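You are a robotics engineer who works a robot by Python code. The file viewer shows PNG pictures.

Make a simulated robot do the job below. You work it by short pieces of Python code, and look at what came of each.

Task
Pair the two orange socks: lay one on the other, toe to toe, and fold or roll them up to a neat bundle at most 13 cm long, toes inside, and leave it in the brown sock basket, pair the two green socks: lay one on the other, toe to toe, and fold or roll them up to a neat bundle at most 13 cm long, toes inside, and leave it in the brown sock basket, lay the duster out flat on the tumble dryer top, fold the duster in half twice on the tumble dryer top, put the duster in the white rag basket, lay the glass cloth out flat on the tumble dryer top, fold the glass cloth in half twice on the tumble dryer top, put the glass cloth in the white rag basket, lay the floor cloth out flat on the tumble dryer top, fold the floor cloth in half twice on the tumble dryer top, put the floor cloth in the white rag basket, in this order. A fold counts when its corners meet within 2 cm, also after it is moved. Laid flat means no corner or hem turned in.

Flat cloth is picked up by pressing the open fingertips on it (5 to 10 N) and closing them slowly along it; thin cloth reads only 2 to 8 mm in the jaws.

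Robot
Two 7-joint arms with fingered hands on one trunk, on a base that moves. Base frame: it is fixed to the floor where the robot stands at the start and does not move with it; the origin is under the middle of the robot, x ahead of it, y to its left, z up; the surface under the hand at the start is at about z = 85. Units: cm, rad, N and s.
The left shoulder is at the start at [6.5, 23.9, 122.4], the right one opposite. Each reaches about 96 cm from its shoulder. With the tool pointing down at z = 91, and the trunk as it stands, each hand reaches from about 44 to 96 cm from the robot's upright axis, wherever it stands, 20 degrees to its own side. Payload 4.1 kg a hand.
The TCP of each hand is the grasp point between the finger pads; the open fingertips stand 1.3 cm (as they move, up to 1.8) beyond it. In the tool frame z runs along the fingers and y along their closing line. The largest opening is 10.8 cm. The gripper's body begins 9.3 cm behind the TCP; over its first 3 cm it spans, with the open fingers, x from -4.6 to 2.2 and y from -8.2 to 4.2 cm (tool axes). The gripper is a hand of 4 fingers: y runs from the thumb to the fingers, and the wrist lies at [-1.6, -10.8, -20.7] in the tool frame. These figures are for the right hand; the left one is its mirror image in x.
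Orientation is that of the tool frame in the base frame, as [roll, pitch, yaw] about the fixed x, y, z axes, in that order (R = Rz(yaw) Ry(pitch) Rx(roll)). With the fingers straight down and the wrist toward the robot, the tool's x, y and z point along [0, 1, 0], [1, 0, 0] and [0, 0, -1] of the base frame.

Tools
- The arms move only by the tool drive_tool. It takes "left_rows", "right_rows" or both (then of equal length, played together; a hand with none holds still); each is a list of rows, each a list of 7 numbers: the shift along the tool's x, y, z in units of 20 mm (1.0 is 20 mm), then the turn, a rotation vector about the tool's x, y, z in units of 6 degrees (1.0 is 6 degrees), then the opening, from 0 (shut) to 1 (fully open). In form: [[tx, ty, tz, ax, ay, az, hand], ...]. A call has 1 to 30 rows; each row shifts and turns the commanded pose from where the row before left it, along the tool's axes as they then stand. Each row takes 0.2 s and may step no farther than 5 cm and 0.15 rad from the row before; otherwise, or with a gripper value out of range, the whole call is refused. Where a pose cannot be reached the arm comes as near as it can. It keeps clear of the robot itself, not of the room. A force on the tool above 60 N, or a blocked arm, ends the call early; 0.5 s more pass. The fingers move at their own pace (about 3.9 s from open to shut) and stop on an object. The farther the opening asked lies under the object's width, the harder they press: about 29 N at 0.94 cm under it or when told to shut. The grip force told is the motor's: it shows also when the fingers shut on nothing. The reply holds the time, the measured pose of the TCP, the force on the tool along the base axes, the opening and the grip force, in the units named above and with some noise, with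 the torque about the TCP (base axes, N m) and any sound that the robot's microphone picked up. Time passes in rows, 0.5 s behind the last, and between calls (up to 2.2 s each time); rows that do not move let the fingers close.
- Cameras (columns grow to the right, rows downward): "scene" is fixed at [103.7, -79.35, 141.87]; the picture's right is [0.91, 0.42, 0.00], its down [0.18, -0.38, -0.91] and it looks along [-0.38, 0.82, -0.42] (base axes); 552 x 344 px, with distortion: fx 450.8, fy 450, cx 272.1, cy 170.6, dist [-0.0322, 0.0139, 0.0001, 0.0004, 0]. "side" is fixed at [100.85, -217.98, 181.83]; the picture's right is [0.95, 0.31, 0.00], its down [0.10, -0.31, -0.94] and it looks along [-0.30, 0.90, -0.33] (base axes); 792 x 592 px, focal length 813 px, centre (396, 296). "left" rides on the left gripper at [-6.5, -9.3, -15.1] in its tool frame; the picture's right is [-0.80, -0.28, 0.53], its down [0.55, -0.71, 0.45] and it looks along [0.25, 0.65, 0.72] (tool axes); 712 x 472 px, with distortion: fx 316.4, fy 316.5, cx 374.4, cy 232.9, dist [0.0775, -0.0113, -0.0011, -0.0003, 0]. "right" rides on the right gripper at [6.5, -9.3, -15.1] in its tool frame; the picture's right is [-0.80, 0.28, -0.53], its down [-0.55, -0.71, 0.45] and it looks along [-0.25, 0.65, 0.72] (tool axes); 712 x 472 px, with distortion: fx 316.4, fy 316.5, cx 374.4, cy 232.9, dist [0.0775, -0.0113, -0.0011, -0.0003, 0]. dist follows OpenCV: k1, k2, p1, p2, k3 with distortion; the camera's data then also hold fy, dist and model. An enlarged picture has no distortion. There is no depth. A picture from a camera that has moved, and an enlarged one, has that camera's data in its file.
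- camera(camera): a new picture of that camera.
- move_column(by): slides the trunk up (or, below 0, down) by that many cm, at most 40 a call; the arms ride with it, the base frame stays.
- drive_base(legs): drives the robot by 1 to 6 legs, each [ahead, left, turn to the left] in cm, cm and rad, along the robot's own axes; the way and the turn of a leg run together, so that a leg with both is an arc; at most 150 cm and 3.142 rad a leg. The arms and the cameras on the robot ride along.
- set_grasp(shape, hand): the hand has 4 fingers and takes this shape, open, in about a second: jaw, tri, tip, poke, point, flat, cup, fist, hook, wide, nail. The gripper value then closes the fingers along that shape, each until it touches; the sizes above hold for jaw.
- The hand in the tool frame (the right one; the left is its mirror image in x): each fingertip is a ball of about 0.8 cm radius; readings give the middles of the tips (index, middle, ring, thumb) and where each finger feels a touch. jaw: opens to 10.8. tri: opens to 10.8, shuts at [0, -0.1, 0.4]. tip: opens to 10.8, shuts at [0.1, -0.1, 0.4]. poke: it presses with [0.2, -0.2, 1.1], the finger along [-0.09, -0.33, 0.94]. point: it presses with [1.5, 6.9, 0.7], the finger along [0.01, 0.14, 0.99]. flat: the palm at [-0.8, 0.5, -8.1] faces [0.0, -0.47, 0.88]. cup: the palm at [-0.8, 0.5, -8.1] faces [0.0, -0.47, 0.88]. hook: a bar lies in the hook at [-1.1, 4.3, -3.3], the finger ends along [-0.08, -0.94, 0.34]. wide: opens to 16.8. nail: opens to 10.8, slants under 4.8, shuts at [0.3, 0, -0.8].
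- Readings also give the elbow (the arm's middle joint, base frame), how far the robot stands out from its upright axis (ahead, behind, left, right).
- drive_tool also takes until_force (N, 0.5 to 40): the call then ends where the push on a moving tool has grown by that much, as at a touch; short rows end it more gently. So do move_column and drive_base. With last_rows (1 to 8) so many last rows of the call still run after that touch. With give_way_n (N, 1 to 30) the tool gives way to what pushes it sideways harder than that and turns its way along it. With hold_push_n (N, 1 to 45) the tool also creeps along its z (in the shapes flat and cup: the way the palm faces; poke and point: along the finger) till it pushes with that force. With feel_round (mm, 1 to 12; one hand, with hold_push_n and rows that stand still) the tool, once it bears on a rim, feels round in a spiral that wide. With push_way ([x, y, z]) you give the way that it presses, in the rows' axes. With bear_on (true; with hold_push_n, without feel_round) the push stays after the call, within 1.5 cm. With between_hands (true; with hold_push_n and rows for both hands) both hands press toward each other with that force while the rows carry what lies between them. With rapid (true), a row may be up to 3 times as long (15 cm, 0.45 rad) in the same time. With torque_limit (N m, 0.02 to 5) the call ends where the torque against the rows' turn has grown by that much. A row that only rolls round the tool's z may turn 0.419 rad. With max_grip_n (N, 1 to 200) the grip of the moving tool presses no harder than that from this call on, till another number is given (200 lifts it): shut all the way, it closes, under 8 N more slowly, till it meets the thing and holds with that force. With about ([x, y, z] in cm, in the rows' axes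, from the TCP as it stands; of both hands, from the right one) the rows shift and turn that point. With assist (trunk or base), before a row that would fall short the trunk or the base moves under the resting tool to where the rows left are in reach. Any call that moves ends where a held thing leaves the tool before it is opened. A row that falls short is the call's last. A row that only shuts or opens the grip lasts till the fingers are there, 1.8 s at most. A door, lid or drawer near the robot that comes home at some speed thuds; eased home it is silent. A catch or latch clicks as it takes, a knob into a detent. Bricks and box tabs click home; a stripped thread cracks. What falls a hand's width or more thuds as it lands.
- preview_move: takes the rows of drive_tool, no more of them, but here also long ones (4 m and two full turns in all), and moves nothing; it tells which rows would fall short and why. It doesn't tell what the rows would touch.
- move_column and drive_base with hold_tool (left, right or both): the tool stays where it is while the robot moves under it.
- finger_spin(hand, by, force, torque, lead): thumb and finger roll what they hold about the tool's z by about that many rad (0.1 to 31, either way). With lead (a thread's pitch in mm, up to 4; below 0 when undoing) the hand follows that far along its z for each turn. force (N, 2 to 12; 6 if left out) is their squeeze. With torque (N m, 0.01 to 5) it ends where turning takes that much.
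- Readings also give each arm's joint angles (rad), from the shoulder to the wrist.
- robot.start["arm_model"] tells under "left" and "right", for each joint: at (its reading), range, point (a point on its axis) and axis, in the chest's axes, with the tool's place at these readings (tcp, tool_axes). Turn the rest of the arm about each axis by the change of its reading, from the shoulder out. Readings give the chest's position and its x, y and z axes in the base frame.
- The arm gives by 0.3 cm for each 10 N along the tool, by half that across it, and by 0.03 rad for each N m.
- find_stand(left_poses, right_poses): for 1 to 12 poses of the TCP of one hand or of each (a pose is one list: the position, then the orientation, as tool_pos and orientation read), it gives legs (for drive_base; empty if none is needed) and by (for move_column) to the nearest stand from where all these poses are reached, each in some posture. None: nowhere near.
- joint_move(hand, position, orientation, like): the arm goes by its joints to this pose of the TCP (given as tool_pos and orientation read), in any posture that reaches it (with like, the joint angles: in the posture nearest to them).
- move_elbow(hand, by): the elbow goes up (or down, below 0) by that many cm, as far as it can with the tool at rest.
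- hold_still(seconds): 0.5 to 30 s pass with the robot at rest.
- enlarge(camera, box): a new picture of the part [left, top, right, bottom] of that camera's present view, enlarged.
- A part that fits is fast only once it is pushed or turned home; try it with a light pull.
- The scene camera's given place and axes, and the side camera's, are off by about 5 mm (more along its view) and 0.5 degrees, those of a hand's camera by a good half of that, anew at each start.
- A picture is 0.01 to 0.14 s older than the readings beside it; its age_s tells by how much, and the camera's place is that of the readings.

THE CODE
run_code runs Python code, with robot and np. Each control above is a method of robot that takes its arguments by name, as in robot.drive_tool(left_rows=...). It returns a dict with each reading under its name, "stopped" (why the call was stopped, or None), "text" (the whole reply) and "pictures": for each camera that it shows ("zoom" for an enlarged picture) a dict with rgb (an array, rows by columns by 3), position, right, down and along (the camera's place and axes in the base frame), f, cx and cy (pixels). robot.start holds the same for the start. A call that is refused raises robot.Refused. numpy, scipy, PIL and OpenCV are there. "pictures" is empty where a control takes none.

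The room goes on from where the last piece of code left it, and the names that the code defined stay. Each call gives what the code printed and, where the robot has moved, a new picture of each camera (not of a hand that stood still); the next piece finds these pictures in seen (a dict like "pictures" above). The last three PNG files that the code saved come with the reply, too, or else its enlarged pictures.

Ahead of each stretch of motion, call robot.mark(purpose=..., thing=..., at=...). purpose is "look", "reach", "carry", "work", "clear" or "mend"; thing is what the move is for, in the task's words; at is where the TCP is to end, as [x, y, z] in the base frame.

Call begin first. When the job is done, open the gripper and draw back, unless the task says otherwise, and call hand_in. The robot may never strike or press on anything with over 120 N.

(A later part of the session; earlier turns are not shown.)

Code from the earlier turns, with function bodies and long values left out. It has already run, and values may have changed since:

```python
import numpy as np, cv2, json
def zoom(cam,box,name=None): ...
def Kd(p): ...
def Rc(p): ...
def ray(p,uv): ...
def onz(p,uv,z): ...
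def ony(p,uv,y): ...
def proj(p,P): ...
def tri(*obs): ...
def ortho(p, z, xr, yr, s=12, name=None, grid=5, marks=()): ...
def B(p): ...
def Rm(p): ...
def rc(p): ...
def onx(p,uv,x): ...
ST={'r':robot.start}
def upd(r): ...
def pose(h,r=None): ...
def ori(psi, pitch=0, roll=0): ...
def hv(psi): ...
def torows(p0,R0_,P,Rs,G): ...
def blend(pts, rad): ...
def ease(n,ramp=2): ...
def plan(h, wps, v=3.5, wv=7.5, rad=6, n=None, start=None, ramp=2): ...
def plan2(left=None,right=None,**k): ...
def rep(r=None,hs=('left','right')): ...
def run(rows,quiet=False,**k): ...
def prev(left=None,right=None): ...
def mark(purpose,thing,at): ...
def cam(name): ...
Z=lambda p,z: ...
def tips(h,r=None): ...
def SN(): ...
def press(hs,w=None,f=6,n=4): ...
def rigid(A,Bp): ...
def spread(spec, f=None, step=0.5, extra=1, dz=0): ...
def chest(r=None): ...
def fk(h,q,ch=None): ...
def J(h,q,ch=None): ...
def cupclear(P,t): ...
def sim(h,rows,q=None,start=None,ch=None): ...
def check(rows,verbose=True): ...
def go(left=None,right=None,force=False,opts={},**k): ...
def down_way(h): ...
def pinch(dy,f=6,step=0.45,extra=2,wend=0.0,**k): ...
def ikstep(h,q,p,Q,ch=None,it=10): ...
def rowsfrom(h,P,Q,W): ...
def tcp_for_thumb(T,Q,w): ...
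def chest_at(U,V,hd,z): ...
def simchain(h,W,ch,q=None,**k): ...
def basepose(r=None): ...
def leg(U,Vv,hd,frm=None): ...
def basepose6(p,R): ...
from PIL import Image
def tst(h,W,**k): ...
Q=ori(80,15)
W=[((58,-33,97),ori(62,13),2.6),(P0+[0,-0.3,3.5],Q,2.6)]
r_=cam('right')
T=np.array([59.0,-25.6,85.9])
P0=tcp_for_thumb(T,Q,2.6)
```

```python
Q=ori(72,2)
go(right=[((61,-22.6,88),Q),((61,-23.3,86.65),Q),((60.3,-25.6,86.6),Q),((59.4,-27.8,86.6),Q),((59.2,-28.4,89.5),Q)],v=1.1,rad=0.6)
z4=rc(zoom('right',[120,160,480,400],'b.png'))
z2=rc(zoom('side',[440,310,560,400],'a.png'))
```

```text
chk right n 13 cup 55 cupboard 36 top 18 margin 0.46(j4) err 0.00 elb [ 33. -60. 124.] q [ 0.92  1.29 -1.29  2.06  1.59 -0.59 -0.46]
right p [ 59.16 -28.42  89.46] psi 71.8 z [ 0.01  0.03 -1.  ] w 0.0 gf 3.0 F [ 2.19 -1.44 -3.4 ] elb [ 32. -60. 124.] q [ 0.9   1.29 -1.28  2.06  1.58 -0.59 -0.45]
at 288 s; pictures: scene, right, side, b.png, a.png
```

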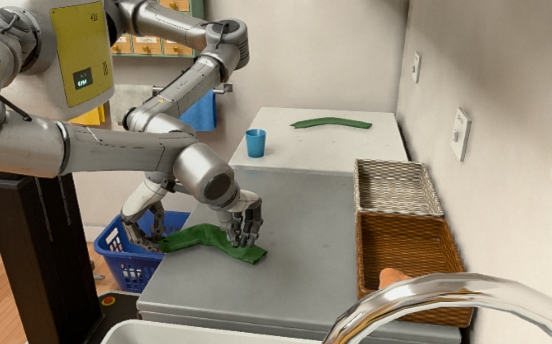

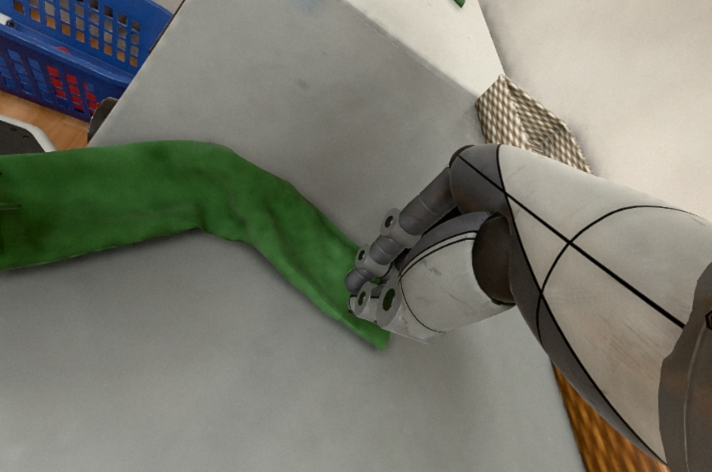

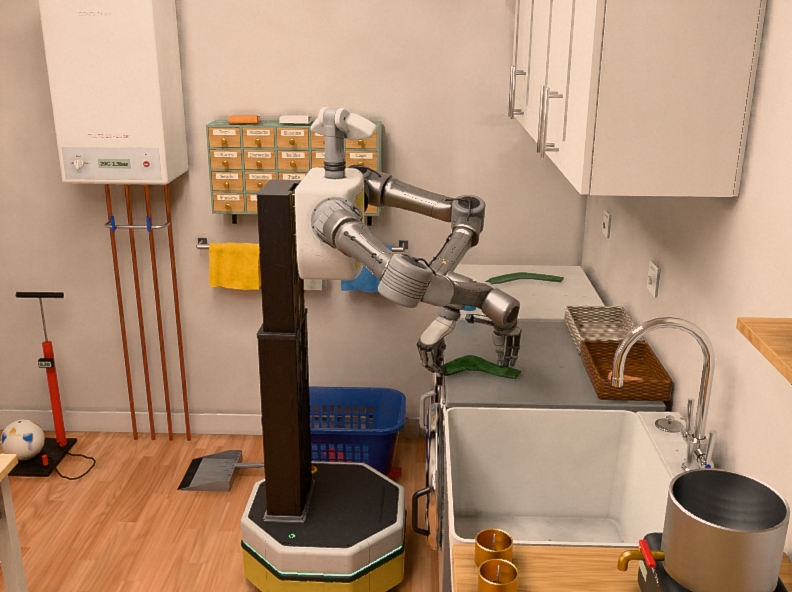

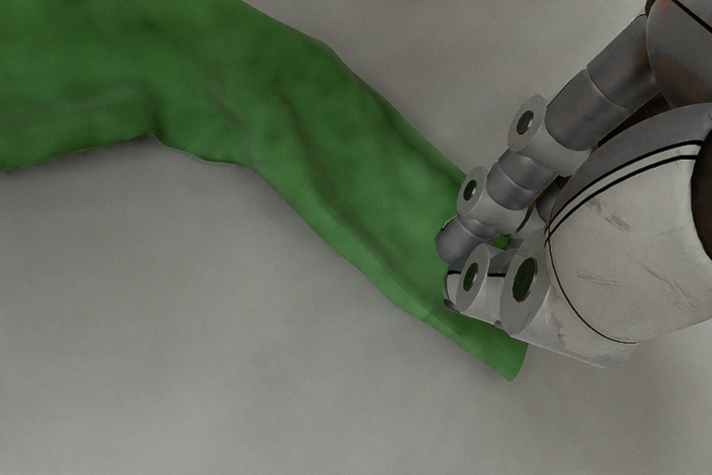

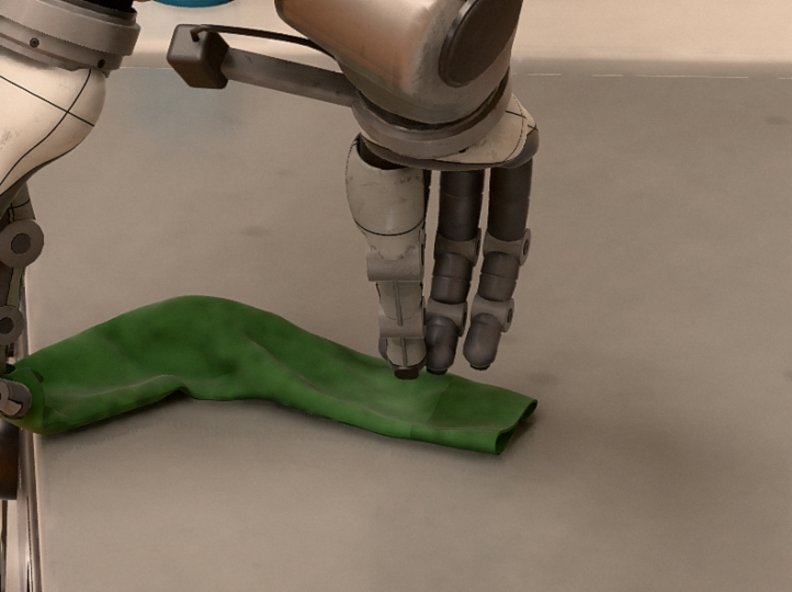

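```python
mark('clear','green sock',(38,-24,98))
spread({'left':(2.6,0.5)},step=0.7,extra=0)
pL,QL=pose('left')
go(left=[(pL+[-1.3,-0.9,1.6],QL,3.5),((38,-24,97),ori(-125,-15,0),5)],right=[((58,-34,95),ori(62,6),5),((53,-46,104),ori(35,8),5)],v=3,rad=3)
r_=cam('right'); l=cam('left'); z1=rc(zoom('scene',[150,150,330,290]))
a=ortho(r_,85.7,(36,72),(-38,-10),16); b=ortho(z1,85.7,(36,72),(-38,-10),16); c=ortho(l,85.7,(36,72),(-38,-10),16)
Image.fromarray(np.hstack([a,b,c])).save('a.png')
z2=rc(zoom('side',[420,320,540,400],'b.png'))
```

```text
left p [ 40.32 -28.21  87.1 ] psi -145.8 z [ 0.22  0.14 -0.97] w 2.24 gf 0.1 F [ 0.03  1.24 -0.8 ] elb [ 49.   6. 122.] q [ 1.5  -0.04 -1.62  1.62  1.62 -0.95 -0.66]
 chk left n 10 cup 34 cupboard 22 top 20 margin 0.36(j2) err 0.00 elb [ 52.  11. 129.] q [ 1.63  0.16 -1.55  2.    1.47 -0.93 -0.02]
 chk right n 10 cup 62 cupboard 32 top 21 margin 0.18(j4) err 0.00 elb [ 14. -64. 140.] q [ 0.79  1.97 -1.21  2.33  1.58 -0.25 -0.01]
left p [ 37.97 -24.01  97.  ] psi -125.0 z [ 0.15  0.21 -0.97] w 4.63 gf 0.1 F [ 0.58 -3.49  0.  ] elb [ 52.  11. 129.] q [ 1.64  0.16 -1.54  2.    1.47 -0.92 -0.02]
right p [ 53.1  -46.06 104.03] psi 35.2 z [ 0.11  0.08 -0.99] w 4.89 gf 0.1 F [ 1.62 -0.14 -3.4 ] elb [ 14. -63. 140.] q [ 0.77  1.96 -1.18  2.32  1.64 -0.26 -0.05]
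at 293 s; pictures: scene, right, left, side, a.png, b.png
```

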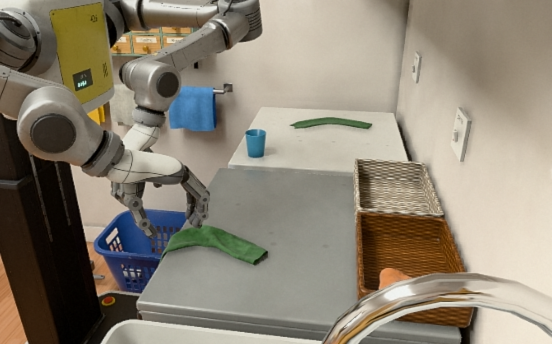

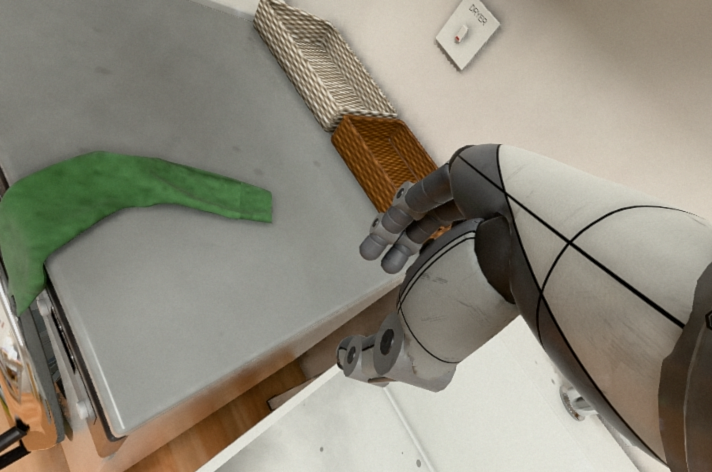

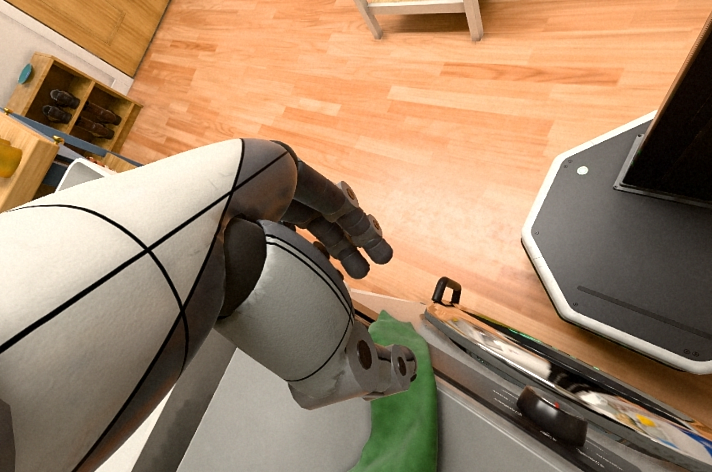

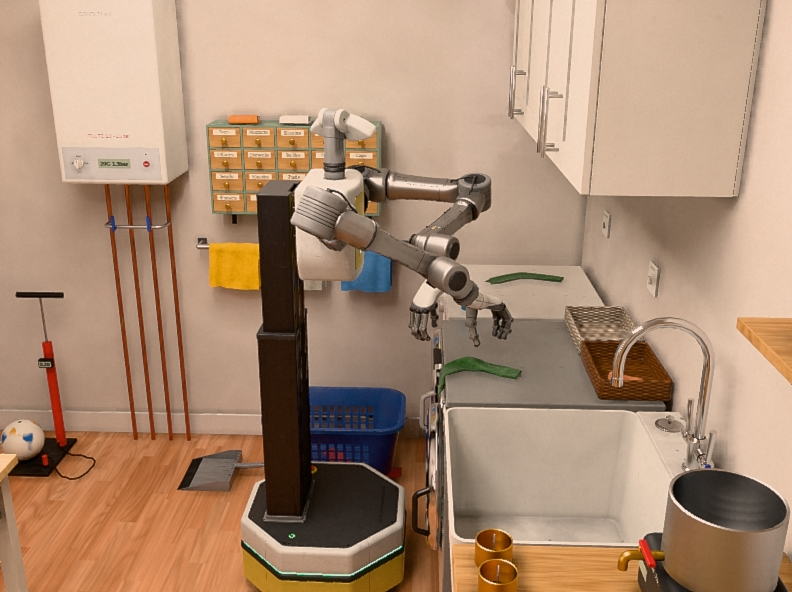

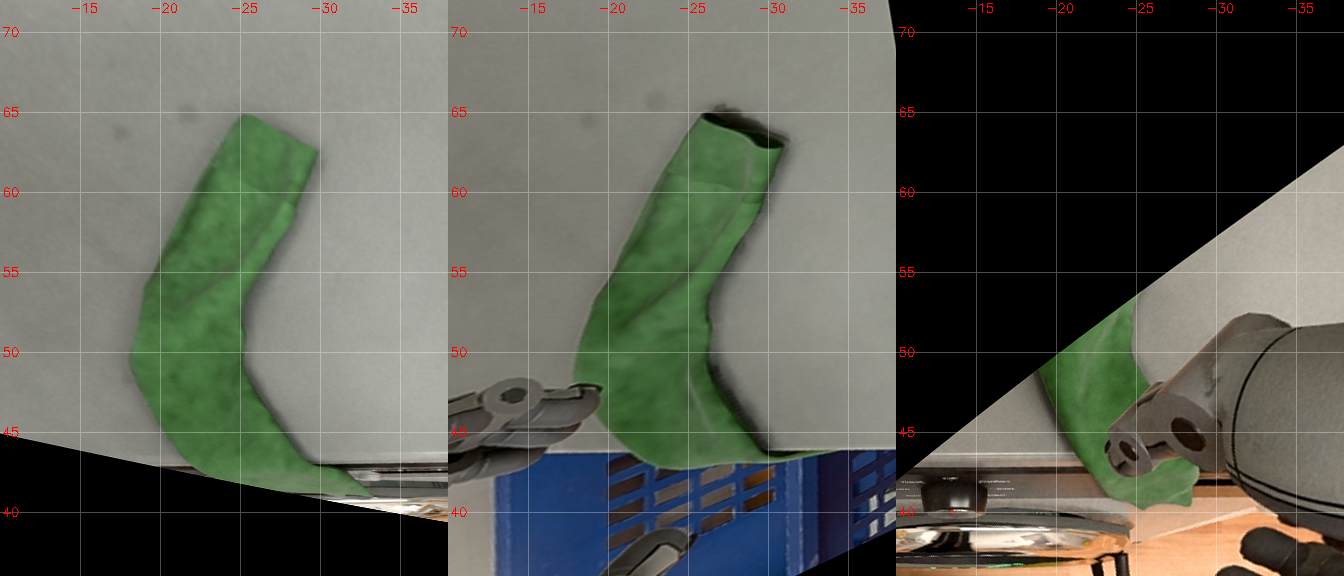

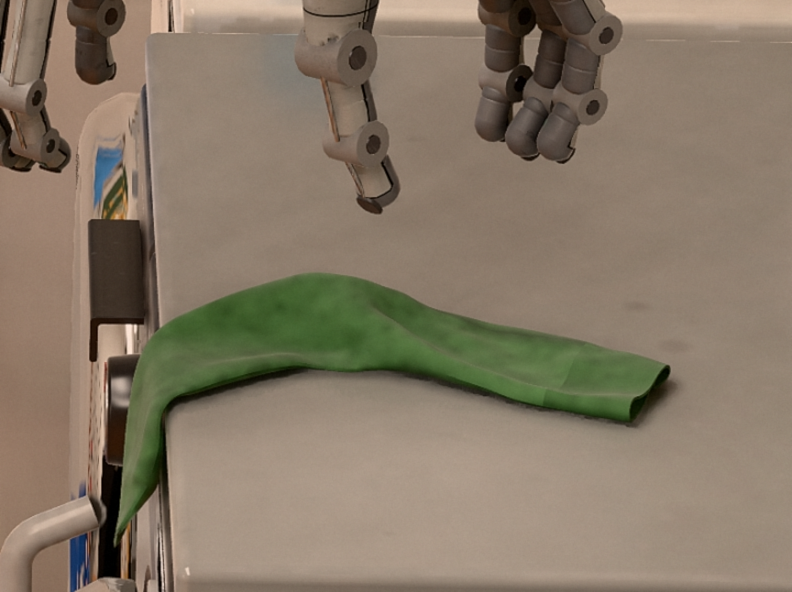

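```python
z3=rc(zoom('left',[320,280,480,400],'a.png'))
z4=rc(zoom('right',[0,170,120,340],'b.png'))
print(tri((z2,(116,547)),(r_,(18,315)),(l,(384,311))))
```

```text
(array([ 41.1 , -30.64,  80.13]), [0.35, 0.15, 0.3])
at 293 s; pictures: a.png, b.png
```

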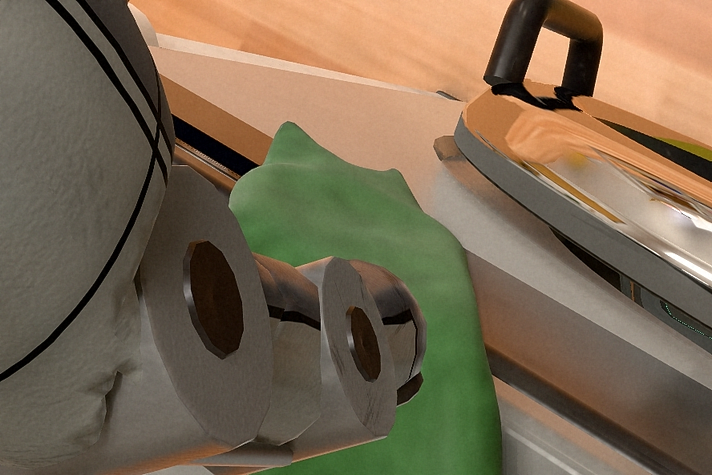

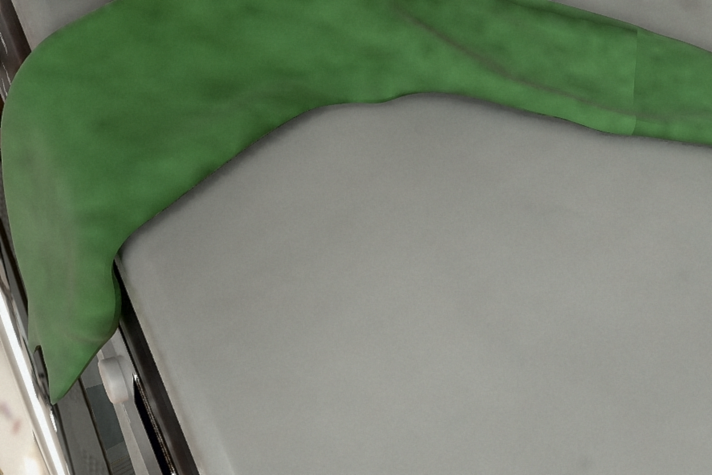

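```python
Image.fromarray(ortho(rc(zoom('scene',[275,105,385,150])),85.5,(54,94),(45,78),16)).save('a.png')
WL=[((50,0,106),ori(-70,-8,0),5),((60,35,108),ori(-15,0,0),5),((62,55,96),ori(18,4,0),5),((63.6,57.3,87),ori(20,4,0),5)]
o=tst('left',WL,v=4)
for x in o: print(x[2].round(1),x[0],x[1][3].round(0),x[1][5].round(0))
```

```text
err 0.00 qmin [ 0.73  0.2  -1.55  1.65  0.29 -0.93  0.03] qmax [ 1.63  1.79 -1.45  2.51  1.45 -0.42  1.74]
 chk left n 27 cup 27 cupboard 20 top 18 margin 0.00(j4) err 0.00 elb [ 24.  57. 127.] q [ 0.73  1.54 -1.51  1.65  0.29 -0.42  1.74]
[ 38.2 -23.2  97.5] [ 1.63  0.2  -1.55  2.03  1.45 -0.92  0.03] [ 52.  12. 129.] [ 42. -20. 120.]
[ 39.3 -21.   98.3] [ 1.62  0.28 -1.55  2.1   1.4  -0.91  0.12] [ 52.  15. 130.] [ 43. -17. 121.]
[ 40.9 -17.9  99.5] [ 1.6   0.39 -1.55  2.19  1.34 -0.91  0.24] [ 53.  19. 130.] [ 44. -13. 122.]
[ 42.5 -14.7 100.7] [ 1.58  0.5  -1.54  2.26  1.29 -0.91  0.35] [ 52.  24. 131.] [ 45.  -9. 123.]
[ 44.1 -11.5 101.9] [ 1.56  0.62 -1.53  2.32  1.25 -0.92  0.44] [ 52.  28. 131.] [ 46.  -5. 124.]
[ 45.7  -8.3 103.1] [ 1.54  0.73 -1.52  2.38  1.22 -0.93  0.52] [ 50.  32. 132.] [ 47.  -1. 125.]
[ 47.3  -5.2 104.4] [ 1.52  0.84 -1.5   2.42  1.2  -0.93  0.59] [ 49.  36. 133.] [ 47.   2. 127.]
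[ 48.8  -1.8 105.4] [ 1.5   0.95 -1.48  2.45  1.2  -0.93  0.64] [ 47.  40. 133.] [ 48.   6. 128.]
[ 50.2   1.8 106.2] [ 1.48  1.06 -1.47  2.48  1.18 -0.93  0.69] [ 44.  43. 134.] [ 48.  10. 128.]
[ 51.4   5.5 106.6] [ 1.45  1.17 -1.46  2.5   1.15 -0.92  0.72] [ 41.  47. 134.] [ 48.  13. 128.]
[ 52.4   9.3 106.8] [ 1.41  1.28 -1.46  2.51  1.13 -0.9   0.74] [ 38.  49. 134.] [ 48.  17. 129.]
[ 53.5  13.  107. ] [ 1.38  1.38 -1.46  2.51  1.11 -0.87  0.76] [ 35.  52. 135.] [ 48.  21. 129.]
[ 54.6  16.8 107.2] [ 1.35  1.47 -1.45  2.5   1.1  -0.84  0.77] [ 32.  53. 135.] [ 49.  24. 129.]
[ 55.7  20.6 107.5] [ 1.32  1.55 -1.45  2.48  1.09 -0.81  0.79] [ 29.  54. 136.] [ 49.  27. 129.]
[ 56.7  24.3 107.7] [ 1.3   1.62 -1.45  2.45  1.09 -0.78  0.8 ] [ 26.  55. 136.] [ 49.  31. 129.]
[ 57.8  28.1 107.9] [ 1.28  1.68 -1.46  2.41  1.09 -0.75  0.82] [ 24.  56. 137.] [ 49.  34. 129.]
[ 58.8  31.9 107.9] [ 1.25  1.73 -1.46  2.36  1.07 -0.72  0.86] [ 22.  56. 137.] [ 49.  37. 129.]
[ 59.6  35.6 107.2] [ 1.21  1.76 -1.48  2.31  1.01 -0.69  0.93] [ 21.  57. 137.] [ 49.  40. 128.]
[ 60.2  39.1 105.7] [ 1.16  1.78 -1.5   2.26  0.93 -0.64  1.  ] [ 20.  57. 137.] [ 49.  42. 126.]
[ 60.5  42.5 103.7] [ 1.09  1.79 -1.52  2.2   0.82 -0.6   1.12] [ 20.  57. 137.] [ 49.  44. 124.]
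[ 60.9  45.8 101.7] [ 1.03  1.78 -1.53  2.13  0.72 -0.57  1.24] [ 20.  57. 136.] [ 49.  47. 122.]
[61.2 49.2 99.7] [ 0.97  1.76 -1.54  2.05  0.62 -0.54  1.37] [ 20.  57. 135.] [ 49.  49. 120.]
[61.6 52.3 97.5] [ 0.91  1.73 -1.54  1.97  0.52 -0.54  1.53] [ 20.  57. 134.] [ 49.  51. 117.]
[62.1 54.6 94.6] [ 0.86  1.69 -1.54  1.88  0.44 -0.51  1.62] [ 21.  57. 132.] [ 50.  52. 114.]
[62.8 56.1 91.1] [ 0.79  1.62 -1.53  1.77  0.36 -0.45  1.68] [ 23.  57. 130.] [ 51.  54. 111.]
[63.2 56.8 88.6] [ 0.75  1.57 -1.52  1.69  0.32 -0.43  1.73] [ 24.  57. 128.] [ 51.  54. 108.]
[63.5 57.1 87.4] [ 0.73  1.54 -1.51  1.65  0.29 -0.42  1.74] [ 24.  57. 127.] [ 51.  54. 107.]
at 293 s; pictures: a.png
```

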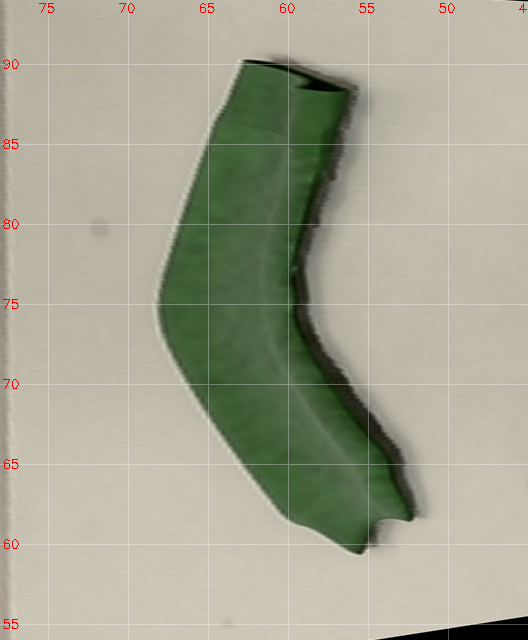

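```python
Q=ori(5,-12); ft=np.array(ST['r']['right_fingertips']); print(ft)
mid=Q@ft[1]; Pa=np.array([61.6,-26.9,86.05])-mid; print(Pa, (ft@Q.T+Pa).round(1))
WR=[(Pa+[-0.5,-2,5],Q),(Pa,Q),(Pa+[3.1,0.3,0],Q),(Pa+[3.1,0,4],Q)]
WL=[((52,0,106),ori(-70,-8,0),5),((63,35,107),ori(-15,0,0),5),((62.5,55.5,95),ori(19,4,0),5)]
# right: brisk approach, slow stroke
ra,_=plan('right',WR[:2],v=3,rad=3,n=13); rb,_=plan('right',WR[2:3],start=(Pa,Q),n=6); rcc,_=plan('right',[WR[3],((57,-44,103),ori(30,6))],start=(WR[2][0],Q),v=3.5,rad=3,n=9)
rl,_=plan('left',WL,n=28)
rows={'left_rows':rl,'right_rows':ra+rb+rcc}
print(check(rows)); print(robot.preview_move(**rows)['text'][:300])
```

```text
[[ 0.74  3.2   0.4 ]
 [-1.01  3.29  0.39]
 [-2.79  3.23 -0.03]
 [-0.31 -3.32  0.34]]
[ 58.39 -26.17  87.12] [[ 61.4 -25.2  86.1]
 [ 61.6 -26.9  86. ]
 [ 61.8 -28.7  86.5]
 [ 55.1 -26.8  87.5]]
 chk left n 28 cup 29 cupboard 20 top 26 margin 0.07(j4) err 0.00 elb [ 21.  57. 133.] q [ 0.84  1.7  -1.5   1.87  0.49 -0.51  1.57]
 chk right n 28 cup 52 cupboard 30 top 20 margin 0.13(j4) err 0.00 elb [ 17. -65. 136.] q [ 0.77  1.83 -1.17  2.29  1.16 -0.36  0.46]
True
every row is in reach
left fingertips at the last pose, as now bent (base frame): [[48.2, 71.5, 94.9], [47.3, 73.0, 94.9], [46.2, 74.5, 95.4], [42.3, 68.7, 94.7]]
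right fingertips at the last pose, as now bent (base frame): [[68.3, -24.2, 103.0], [69.7, -25.3, 103.0], [70.9, -26.6, 103.4], [64.6, -2
at 293 s; pictures: scene, side
```

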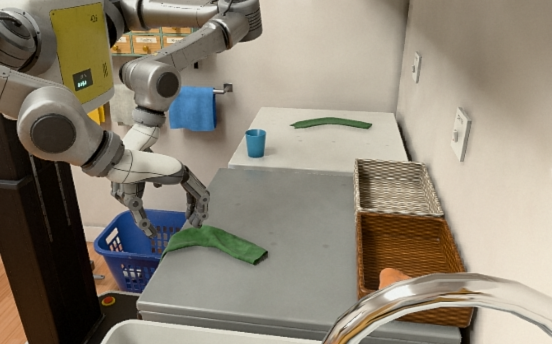

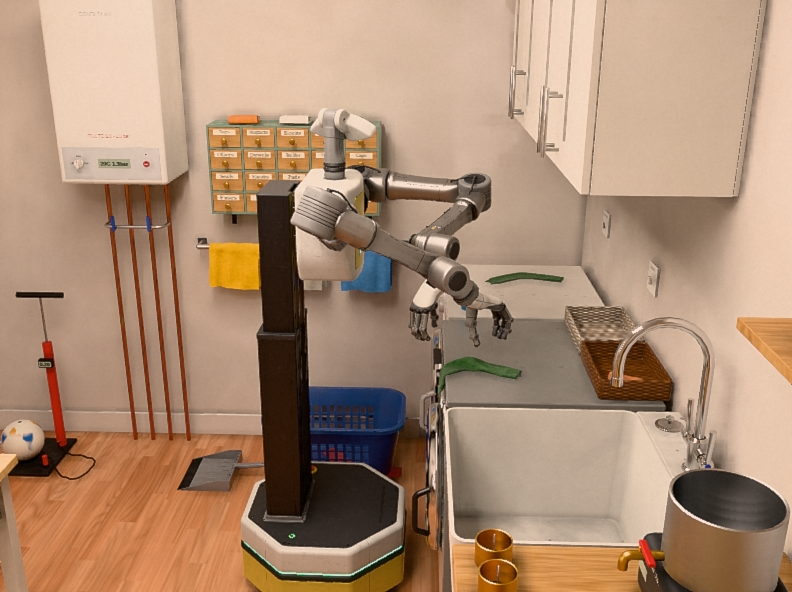

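```python
mark('reach','green sock',(62.5,55.5,95))
run(rows)
r_=cam('right'); l=cam('left'); z1=rc(zoom('scene',[150,150,330,290]))
a=ortho(r_,85.7,(36,72),(-38,-10),16); b=ortho(z1,85.7,(36,72),(-38,-10),16); c=ortho(l,85.5,(55,91),(45,73),16,marks=[t[:2] for t in tips('left')])
Image.fromarray(np.hstack([a,b,c])).save('a.png')
z2=rc(zoom('side',[420,320,540,400],'b.png'))
```

```text
left p [62.33 55.58 95.25] psi 18.9 z [ 0.06  0.02 -1.  ] w 4.63 gf 0.1 F [ 0.89 -1.29  0.5 ] elb [ 21.  58. 132.] q [ 0.78  1.69 -1.44  1.88  0.5  -0.53  1.56]
right p [ 56.91 -43.93 103.01] psi 29.8 z [ 0.09  0.05 -0.99] w 5.05 gf 0.1 F [ 2.07  1.08 -0.1 ] elb [ 17. -64. 136.] q [ 0.72  1.82 -1.15  2.28  1.12 -0.35  0.48]
at 299 s; pictures: scene, right, left, side, a.png, b.png
```

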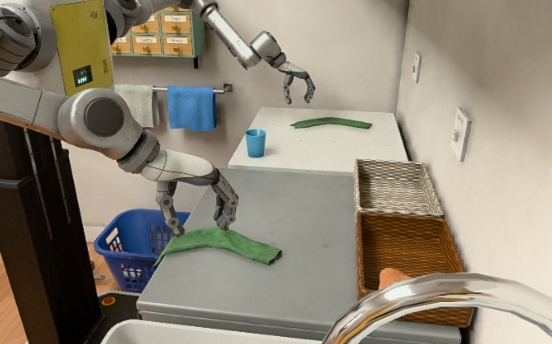

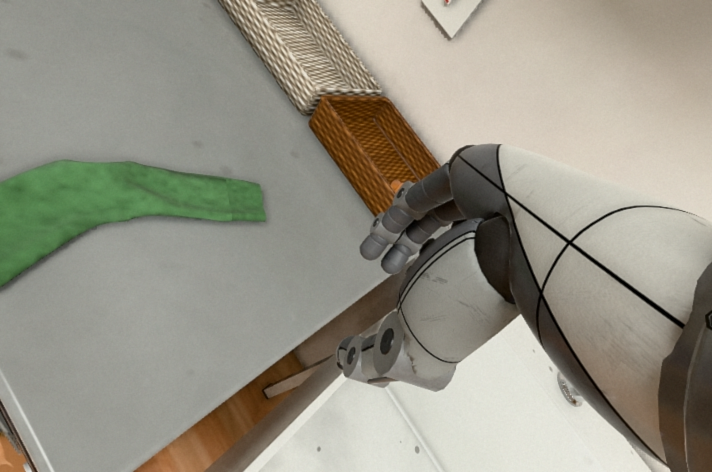

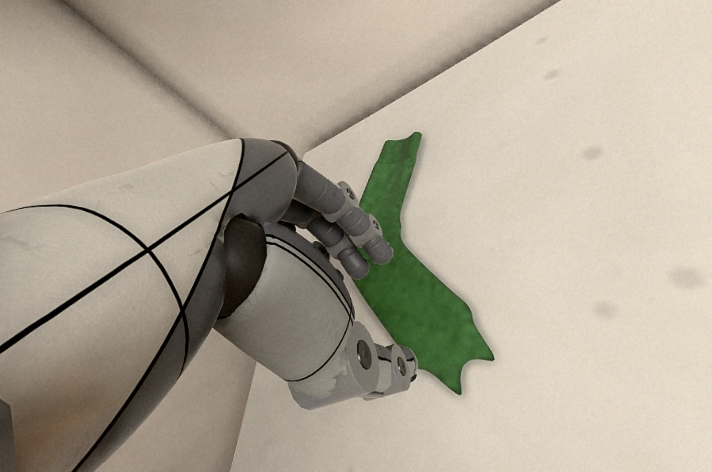

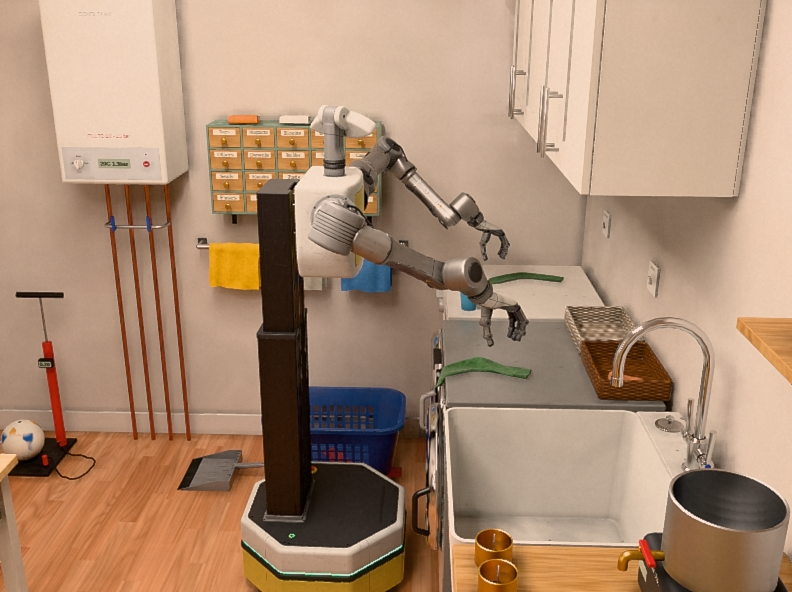

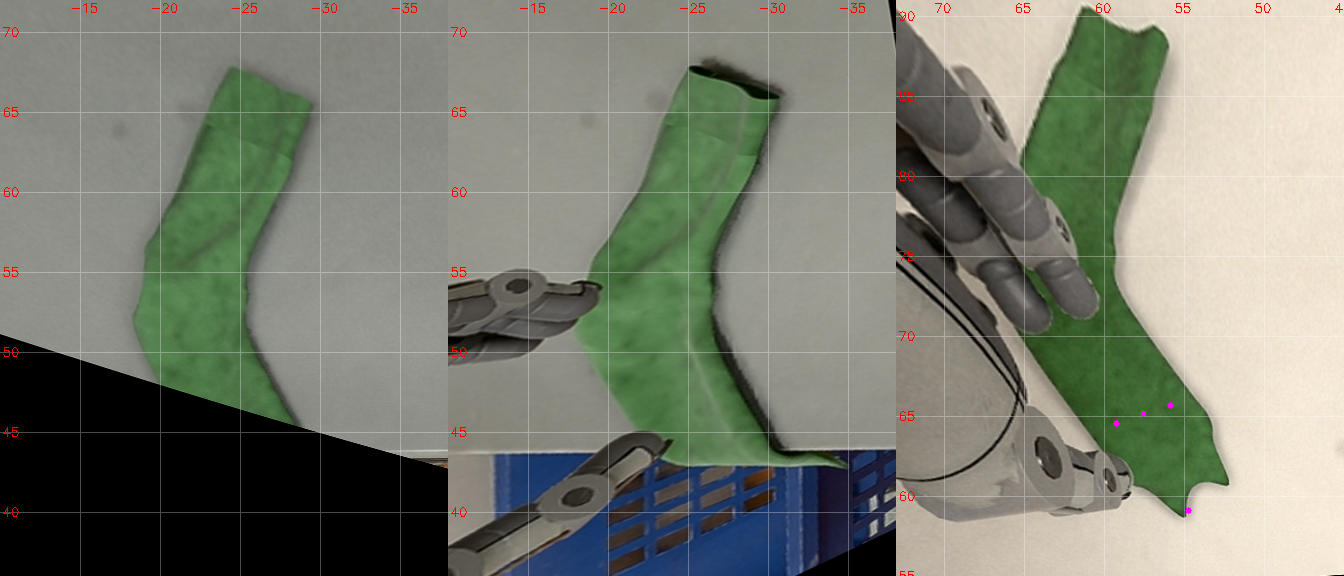

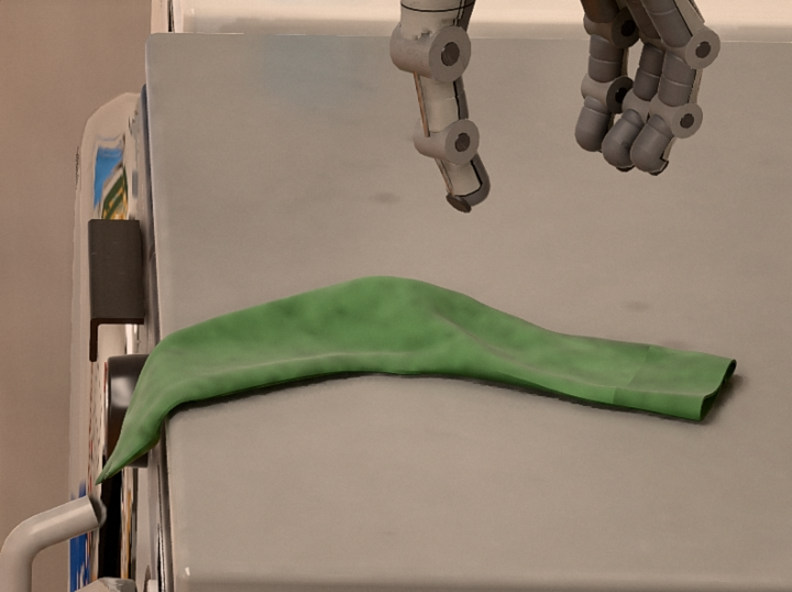

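```python
Q=ori(25,4); ftl=np.array(ST['r']['left_fingertips']); print(ftl)
P0=np.array([59.6,53.4,86.0])-Q@ftl[3]; print(P0,(ftl@Q.T+P0).round(1))
mark('reach','green sock',P0)
go(left=[(P0+[0,0,2.5],Q),(P0,Q)],v=2.2,rad=2,opts=dict(until_force=8))
pinch({'left':0.35},f=6,max_grip_n=15)
z3=rc(zoom('left',[300,180,540,400],'a.png'))
```

```text
[[-0.8   3.21  0.41]
 [ 0.95  3.3   0.54]
 [ 2.76  3.26  0.08]
 [ 0.22 -3.36  0.29]]
[62.71 54.61 86.52] [[66.  55.2 86.3]
 [65.3 56.9 86.2]
 [64.5 58.5 86.7]
 [59.6 53.4 86. ]]
 chk left n 7 cup 24 cupboard 35 top 18 margin 0.64(j4) err 0.00 elb [ 24.  58. 126.] q [ 0.64  1.51 -1.4   1.75  0.28 -0.61  1.8 ]
left p [62.72 54.65 86.52] psi 24.9 z [ 0.06  0.04 -1.  ] w 4.96 gf 0.2 F [ 0.63 -1.84  3.2 ] elb [ 24.  58. 126.] q [ 0.67  1.51 -1.43  1.75  0.28 -0.61  1.8 ]
  > left_touch: [-, -, -, [-0.12, -3.68, 1.22]]
left p [64.44 55.43 86.26] psi 25.0 z [ 0.06  0.04 -1.  ] w 0.56 gf 15.1 F [0.  0.  5.4] elb [ 25.  57. 125.] q [ 0.68  1.48 -1.43  1.68  0.32 -0.58  1.76]
at 307 s; pictures: scene, left, side, a.png
```

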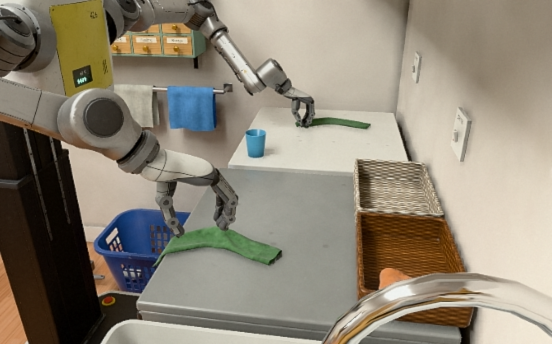

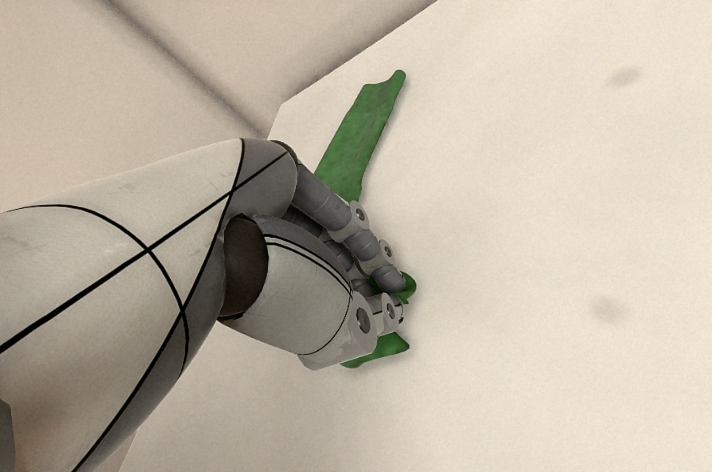

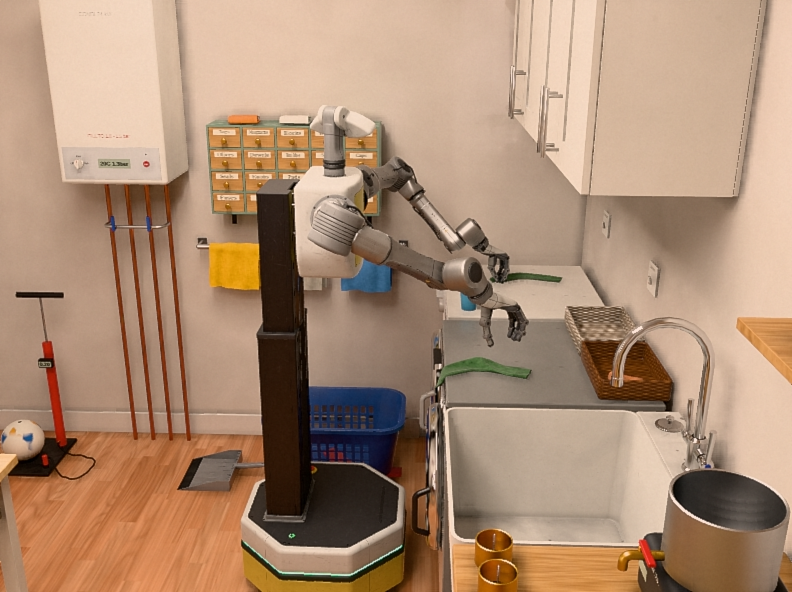

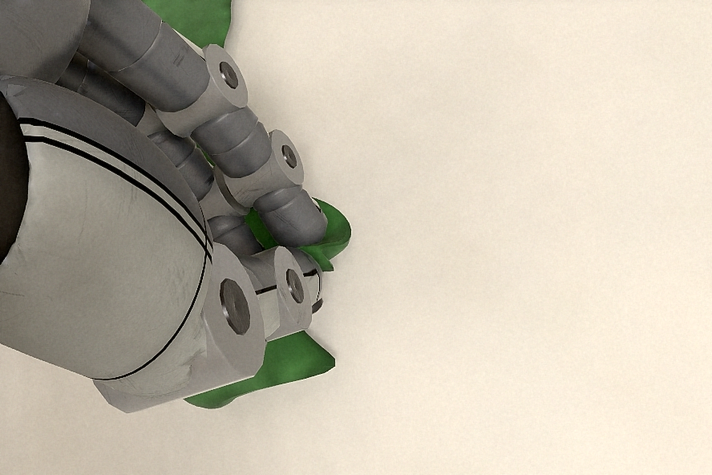

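```python
WL=[((66,56.2,91),ori(25,4)),((71,57,103),ori(24,2)),((73,53,115),ori(22,0)),((71,20,115),ori(20,0)),((67,-24,114.5),ori(20,0))]
o=tst('left',WL,v=3.5)
for x in o[::2]: print(x[2].round(1),x[0],x[1][3].round(0),x[1][5].round(0))
WL2=[((60,-24,107),ori(20,0)),((50,-24,96),ori(20,0)),((41,-28,88),ori(20,0))]
o2=simchain('left',WL2,None,q=o[-1][0])
```

```text
err 0.00 qmin [ 0.71  0.12 -1.5   1.42  0.35 -1.71  1.04] qmax [ 1.81  1.59 -1.41  2.11  1.2  -0.59  2.03]
 chk left n 33 cup 25 cupboard 10 top 18 margin 0.30(j6) err 0.00 elb [ 50.   7. 136.] q [ 1.81  0.12 -1.41  1.42  1.18 -1.69  2.  ]
[64.5 55.4 87.6] [ 0.71  1.49 -1.44  1.69  0.35 -0.59  1.74] [ 25.  57. 126.] [ 53.  52. 107.]
[66.5 56.  93. ] [ 0.84  1.55 -1.47  1.73  0.55 -0.6   1.59] [ 25.  57. 129.] [ 55.  52. 113.]
[69.  56.4 99.3] [ 1.02  1.58 -1.5   1.72  0.83 -0.66  1.35] [ 26.  56. 132.] [ 58.  53. 119.]
[ 71.   55.7 105.8] [ 1.18  1.59 -1.49  1.71  1.05 -0.77  1.15] [ 27.  56. 135.] [ 60.  53. 126.]
[ 72.1  53.4 112.2] [ 1.3   1.59 -1.45  1.72  1.18 -0.91  1.04] [ 27.  55. 137.] [ 61.  51. 133.]
[ 72.4  47.6 115.3] [ 1.38  1.56 -1.42  1.82  1.18 -1.04  1.12] [ 29.  55. 138.] [ 62.  45. 136.]
[ 71.9  40.7 115.3] [ 1.41  1.5  -1.41  1.94  1.12 -1.14  1.28] [ 31.  54. 137.] [ 61.  38. 136.]
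[ 71.5  33.9 115.3] [ 1.44  1.42 -1.41  2.03  1.08 -1.24  1.42] [ 33.  52. 137.] [ 61.  32. 136.]
[ 71.1  27.  115.3] [ 1.48  1.31 -1.41  2.08  1.06 -1.35  1.55] [ 37.  50. 137.] [ 60.  25. 136.]
[ 70.7  20.2 115.3] [ 1.52  1.18 -1.41  2.11  1.05 -1.44  1.67] [ 41.  47. 137.] [ 60.  18. 136.]
[ 70.1  13.3 115.2] [ 1.56  1.04 -1.41  2.1   1.07 -1.53  1.79] [ 45.  42. 137.] [ 59.  11. 136.]
[ 69.5   6.5 115.1] [ 1.61  0.88 -1.41  2.06  1.09 -1.61  1.88] [ 48.  37. 137.] [ 59.   4. 136.]
[ 68.8  -0.3 115. ] [ 1.65  0.72 -1.41  1.99  1.11 -1.66  1.96] [ 50.  31. 137.] [ 58.  -3. 136.]
[ 68.2  -7.2 115. ] [ 1.69  0.55 -1.41  1.87  1.14 -1.69  2.01] [ 52.  24. 137.] [ 57.  -9. 136.]
[ 67.6 -14.  114.9] [ 1.74  0.38 -1.41  1.73  1.16 -1.71  2.03] [ 52.  18. 137.] [ 57. -16. 136.]
[ 67.  -20.8 114.8] [ 1.79  0.21 -1.41  1.54  1.18 -1.7   2.02] [ 51.  11. 136.] [ 56. -23. 135.]
[ 66.7 -24.3 114.7] [ 1.81  0.12 -1.41  1.42  1.18 -1.69  2.  ] [ 50.   7. 136.] [ 56. -26. 135.]
left start [ 66.67 -24.25 114.74] err 0.00 qmin [ 1.48 -0.26 -1.76  1.45  0.98 -1.8   2.03] qmax [ 1.8   0.12 -1.41  1.79  1.18 -1.7   2.68] elb [ 45.  -1. 119.] cup 35
at 307 s; pictures: none, as the robot has not moved
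```

```python
WL=[((66,56.2,91),ori(25,4)),((71,57,103),ori(24,2)),((73,53,115),ori(22,0)),((71,20,115),ori(20,0)),((66.5,-23,114.5),ori(20,0))]
mark('carry','green sock',(66.5,-23,114.5))
rows=plan2(left=WL,v=3.3,ramp=4); print(check(rows)); run(rows)
z1=rc(zoom('scene',[200,90,360,280],'a.png'))
z2=rc(zoom('side',[460,250,580,390],'b.png'))
z3=rc(zoom('left',[300,200,540,420],'c.png'))
```

```text
chk left n 36 cup 25 cupboard 11 top 18 margin 0.29(j6) err 0.00 elb [ 50.   8. 136.] q [ 1.81  0.15 -1.41  1.48  1.18 -1.71  2.02]
True
left p [ 66.68 -22.86 114.49] psi 19.9 z [ 0. -0. -1.] w 0.28 gf 15.0 F [ 1.5  -0.94  0.1 ] elb [ 51.   9. 136.] q [ 1.79  0.16 -1.39  1.5   1.17 -1.72  2.02]
at 317 s; pictures: scene, left, side, a.png, b.png, c.png
```

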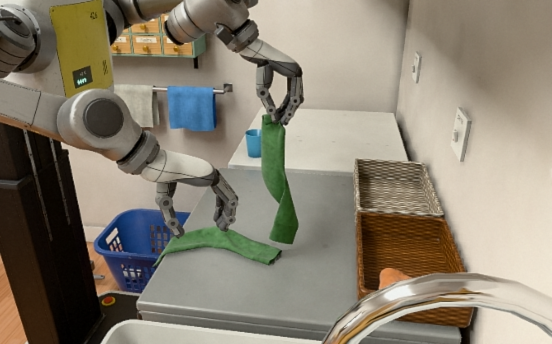

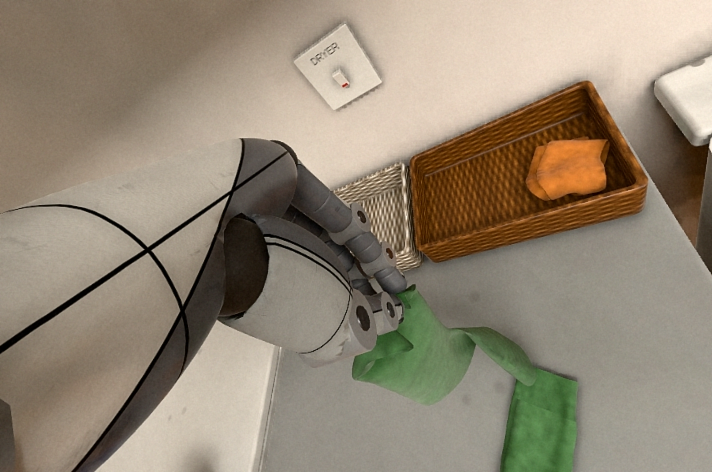

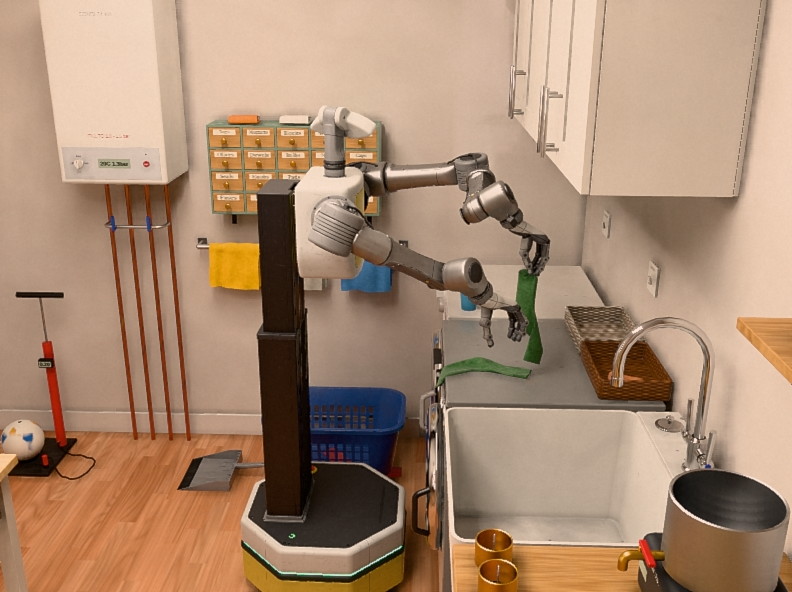

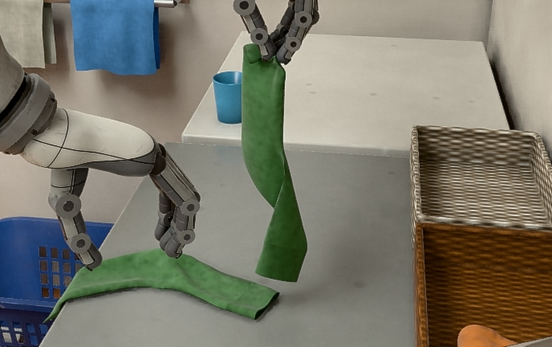

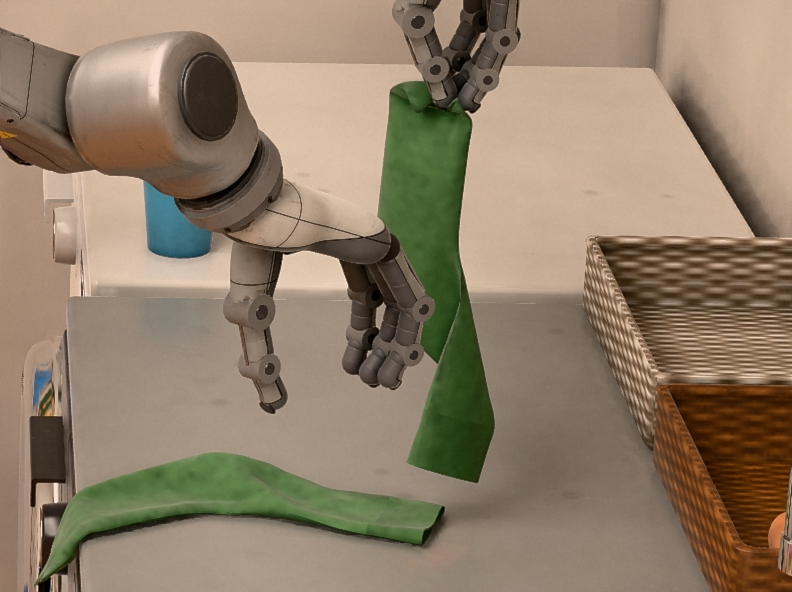

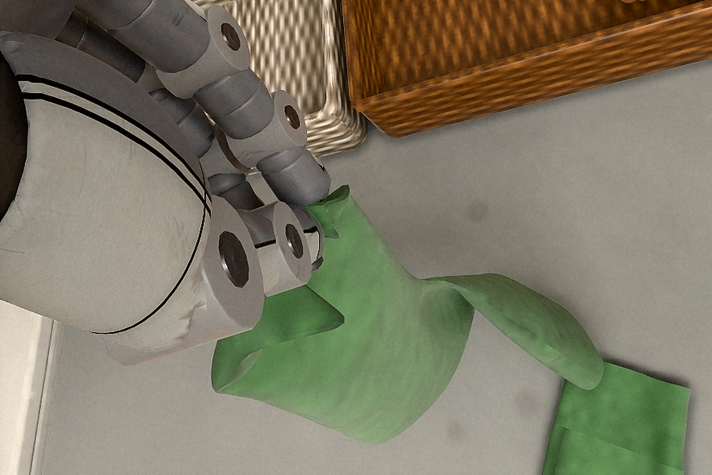

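```python
z4=rc(zoom('right',[180,0,400,230],'a.png'))
print('front',tri((z1,(256,274)),(z2,(408,463)),(z3,(597,385))))
print('heel ',tri((z1,(297,282)),(z2,(478,482))))
print('kink',tri((z1,(307,248)),(z2,(494,427))))
print(proj(z3,[[68,-24,88],[69,-22,91]]),z3['position'])
```

```text
front (array([ 64.98, -26.65,  89.89]), [0.88, 0.91, 0.09])
heel  (array([ 69.63, -25.94,  88.53]), [0.67, 0.67])
kink (array([ 70.61, -23.89,  91.78]), [0.49, 0.49])
[[538.12 334.23]
 [482.07 308.43]] [ 60.11 -32.13 129.68]
at 318 s; pictures: a.png
```

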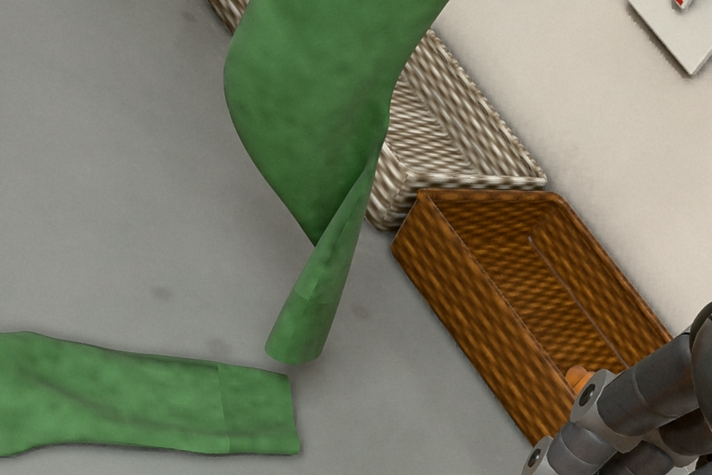

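```python
W1=[((68,-25,113.3),ori(48,-14)),((63,-25.5,106.5),ori(44,-14)),((57.5,-26,101),ori(32,-10))]
W2=[((49.5,-27,94),ori(22,-6)),((42.6,-28.5,88),ori(20,-4))]
o=tst('left',W1+W2,v=2.4,rad=3)
mark('carry','green sock',(57.5,-26,101))
go(left=W1,v=2.2,rad=3)
r_=cam('right'); l=cam('left'); z1=rc(zoom('scene',[150,150,330,290],'b.png'))
a=ortho(r_,86.3,(36,76),(-40,-12),16); b=ortho(z1,86.3,(36,76),(-40,-12),16); c=ortho(l,86.3,(36,76),(-40,-12),16)
Image.fromarray(np.hstack([a,b,c])).save('a.png')
z2=rc(zoom('side',[420,290,560,400],'c.png'))
```

```text
err 0.00 qmin [ 1.48 -0.22 -1.73  1.14  1.   -1.82  2.04] qmax [ 1.79  0.15 -1.28  1.69  1.36 -1.72  2.63]
 chk left n 21 cup 35 cupboard 11 top 21 margin 0.18(j2) err 0.00 elb [ 46.  -0. 120.] q [ 1.48 -0.22 -1.73  1.67  1.   -1.73  2.63]
 chk left n 14 cup 38 cupboard 11 top 34 margin 0.19(j6) err 0.00 elb [ 50.   6. 127.] q [ 1.61  0.01 -1.44  1.53  1.21 -1.75  2.4 ]
left p [ 57.52 -26.08 100.93] psi 32.4 z [-0.15 -0.09 -0.98] w 0.28 gf 15.3 F [ 0.13 -0.66  0.2 ] elb [ 50.   5. 131.] q [ 1.73  0.02 -1.54  1.53  1.33 -1.62  2.43]
at 322 s; pictures: scene, left, side, b.png, a.png, c.png
```

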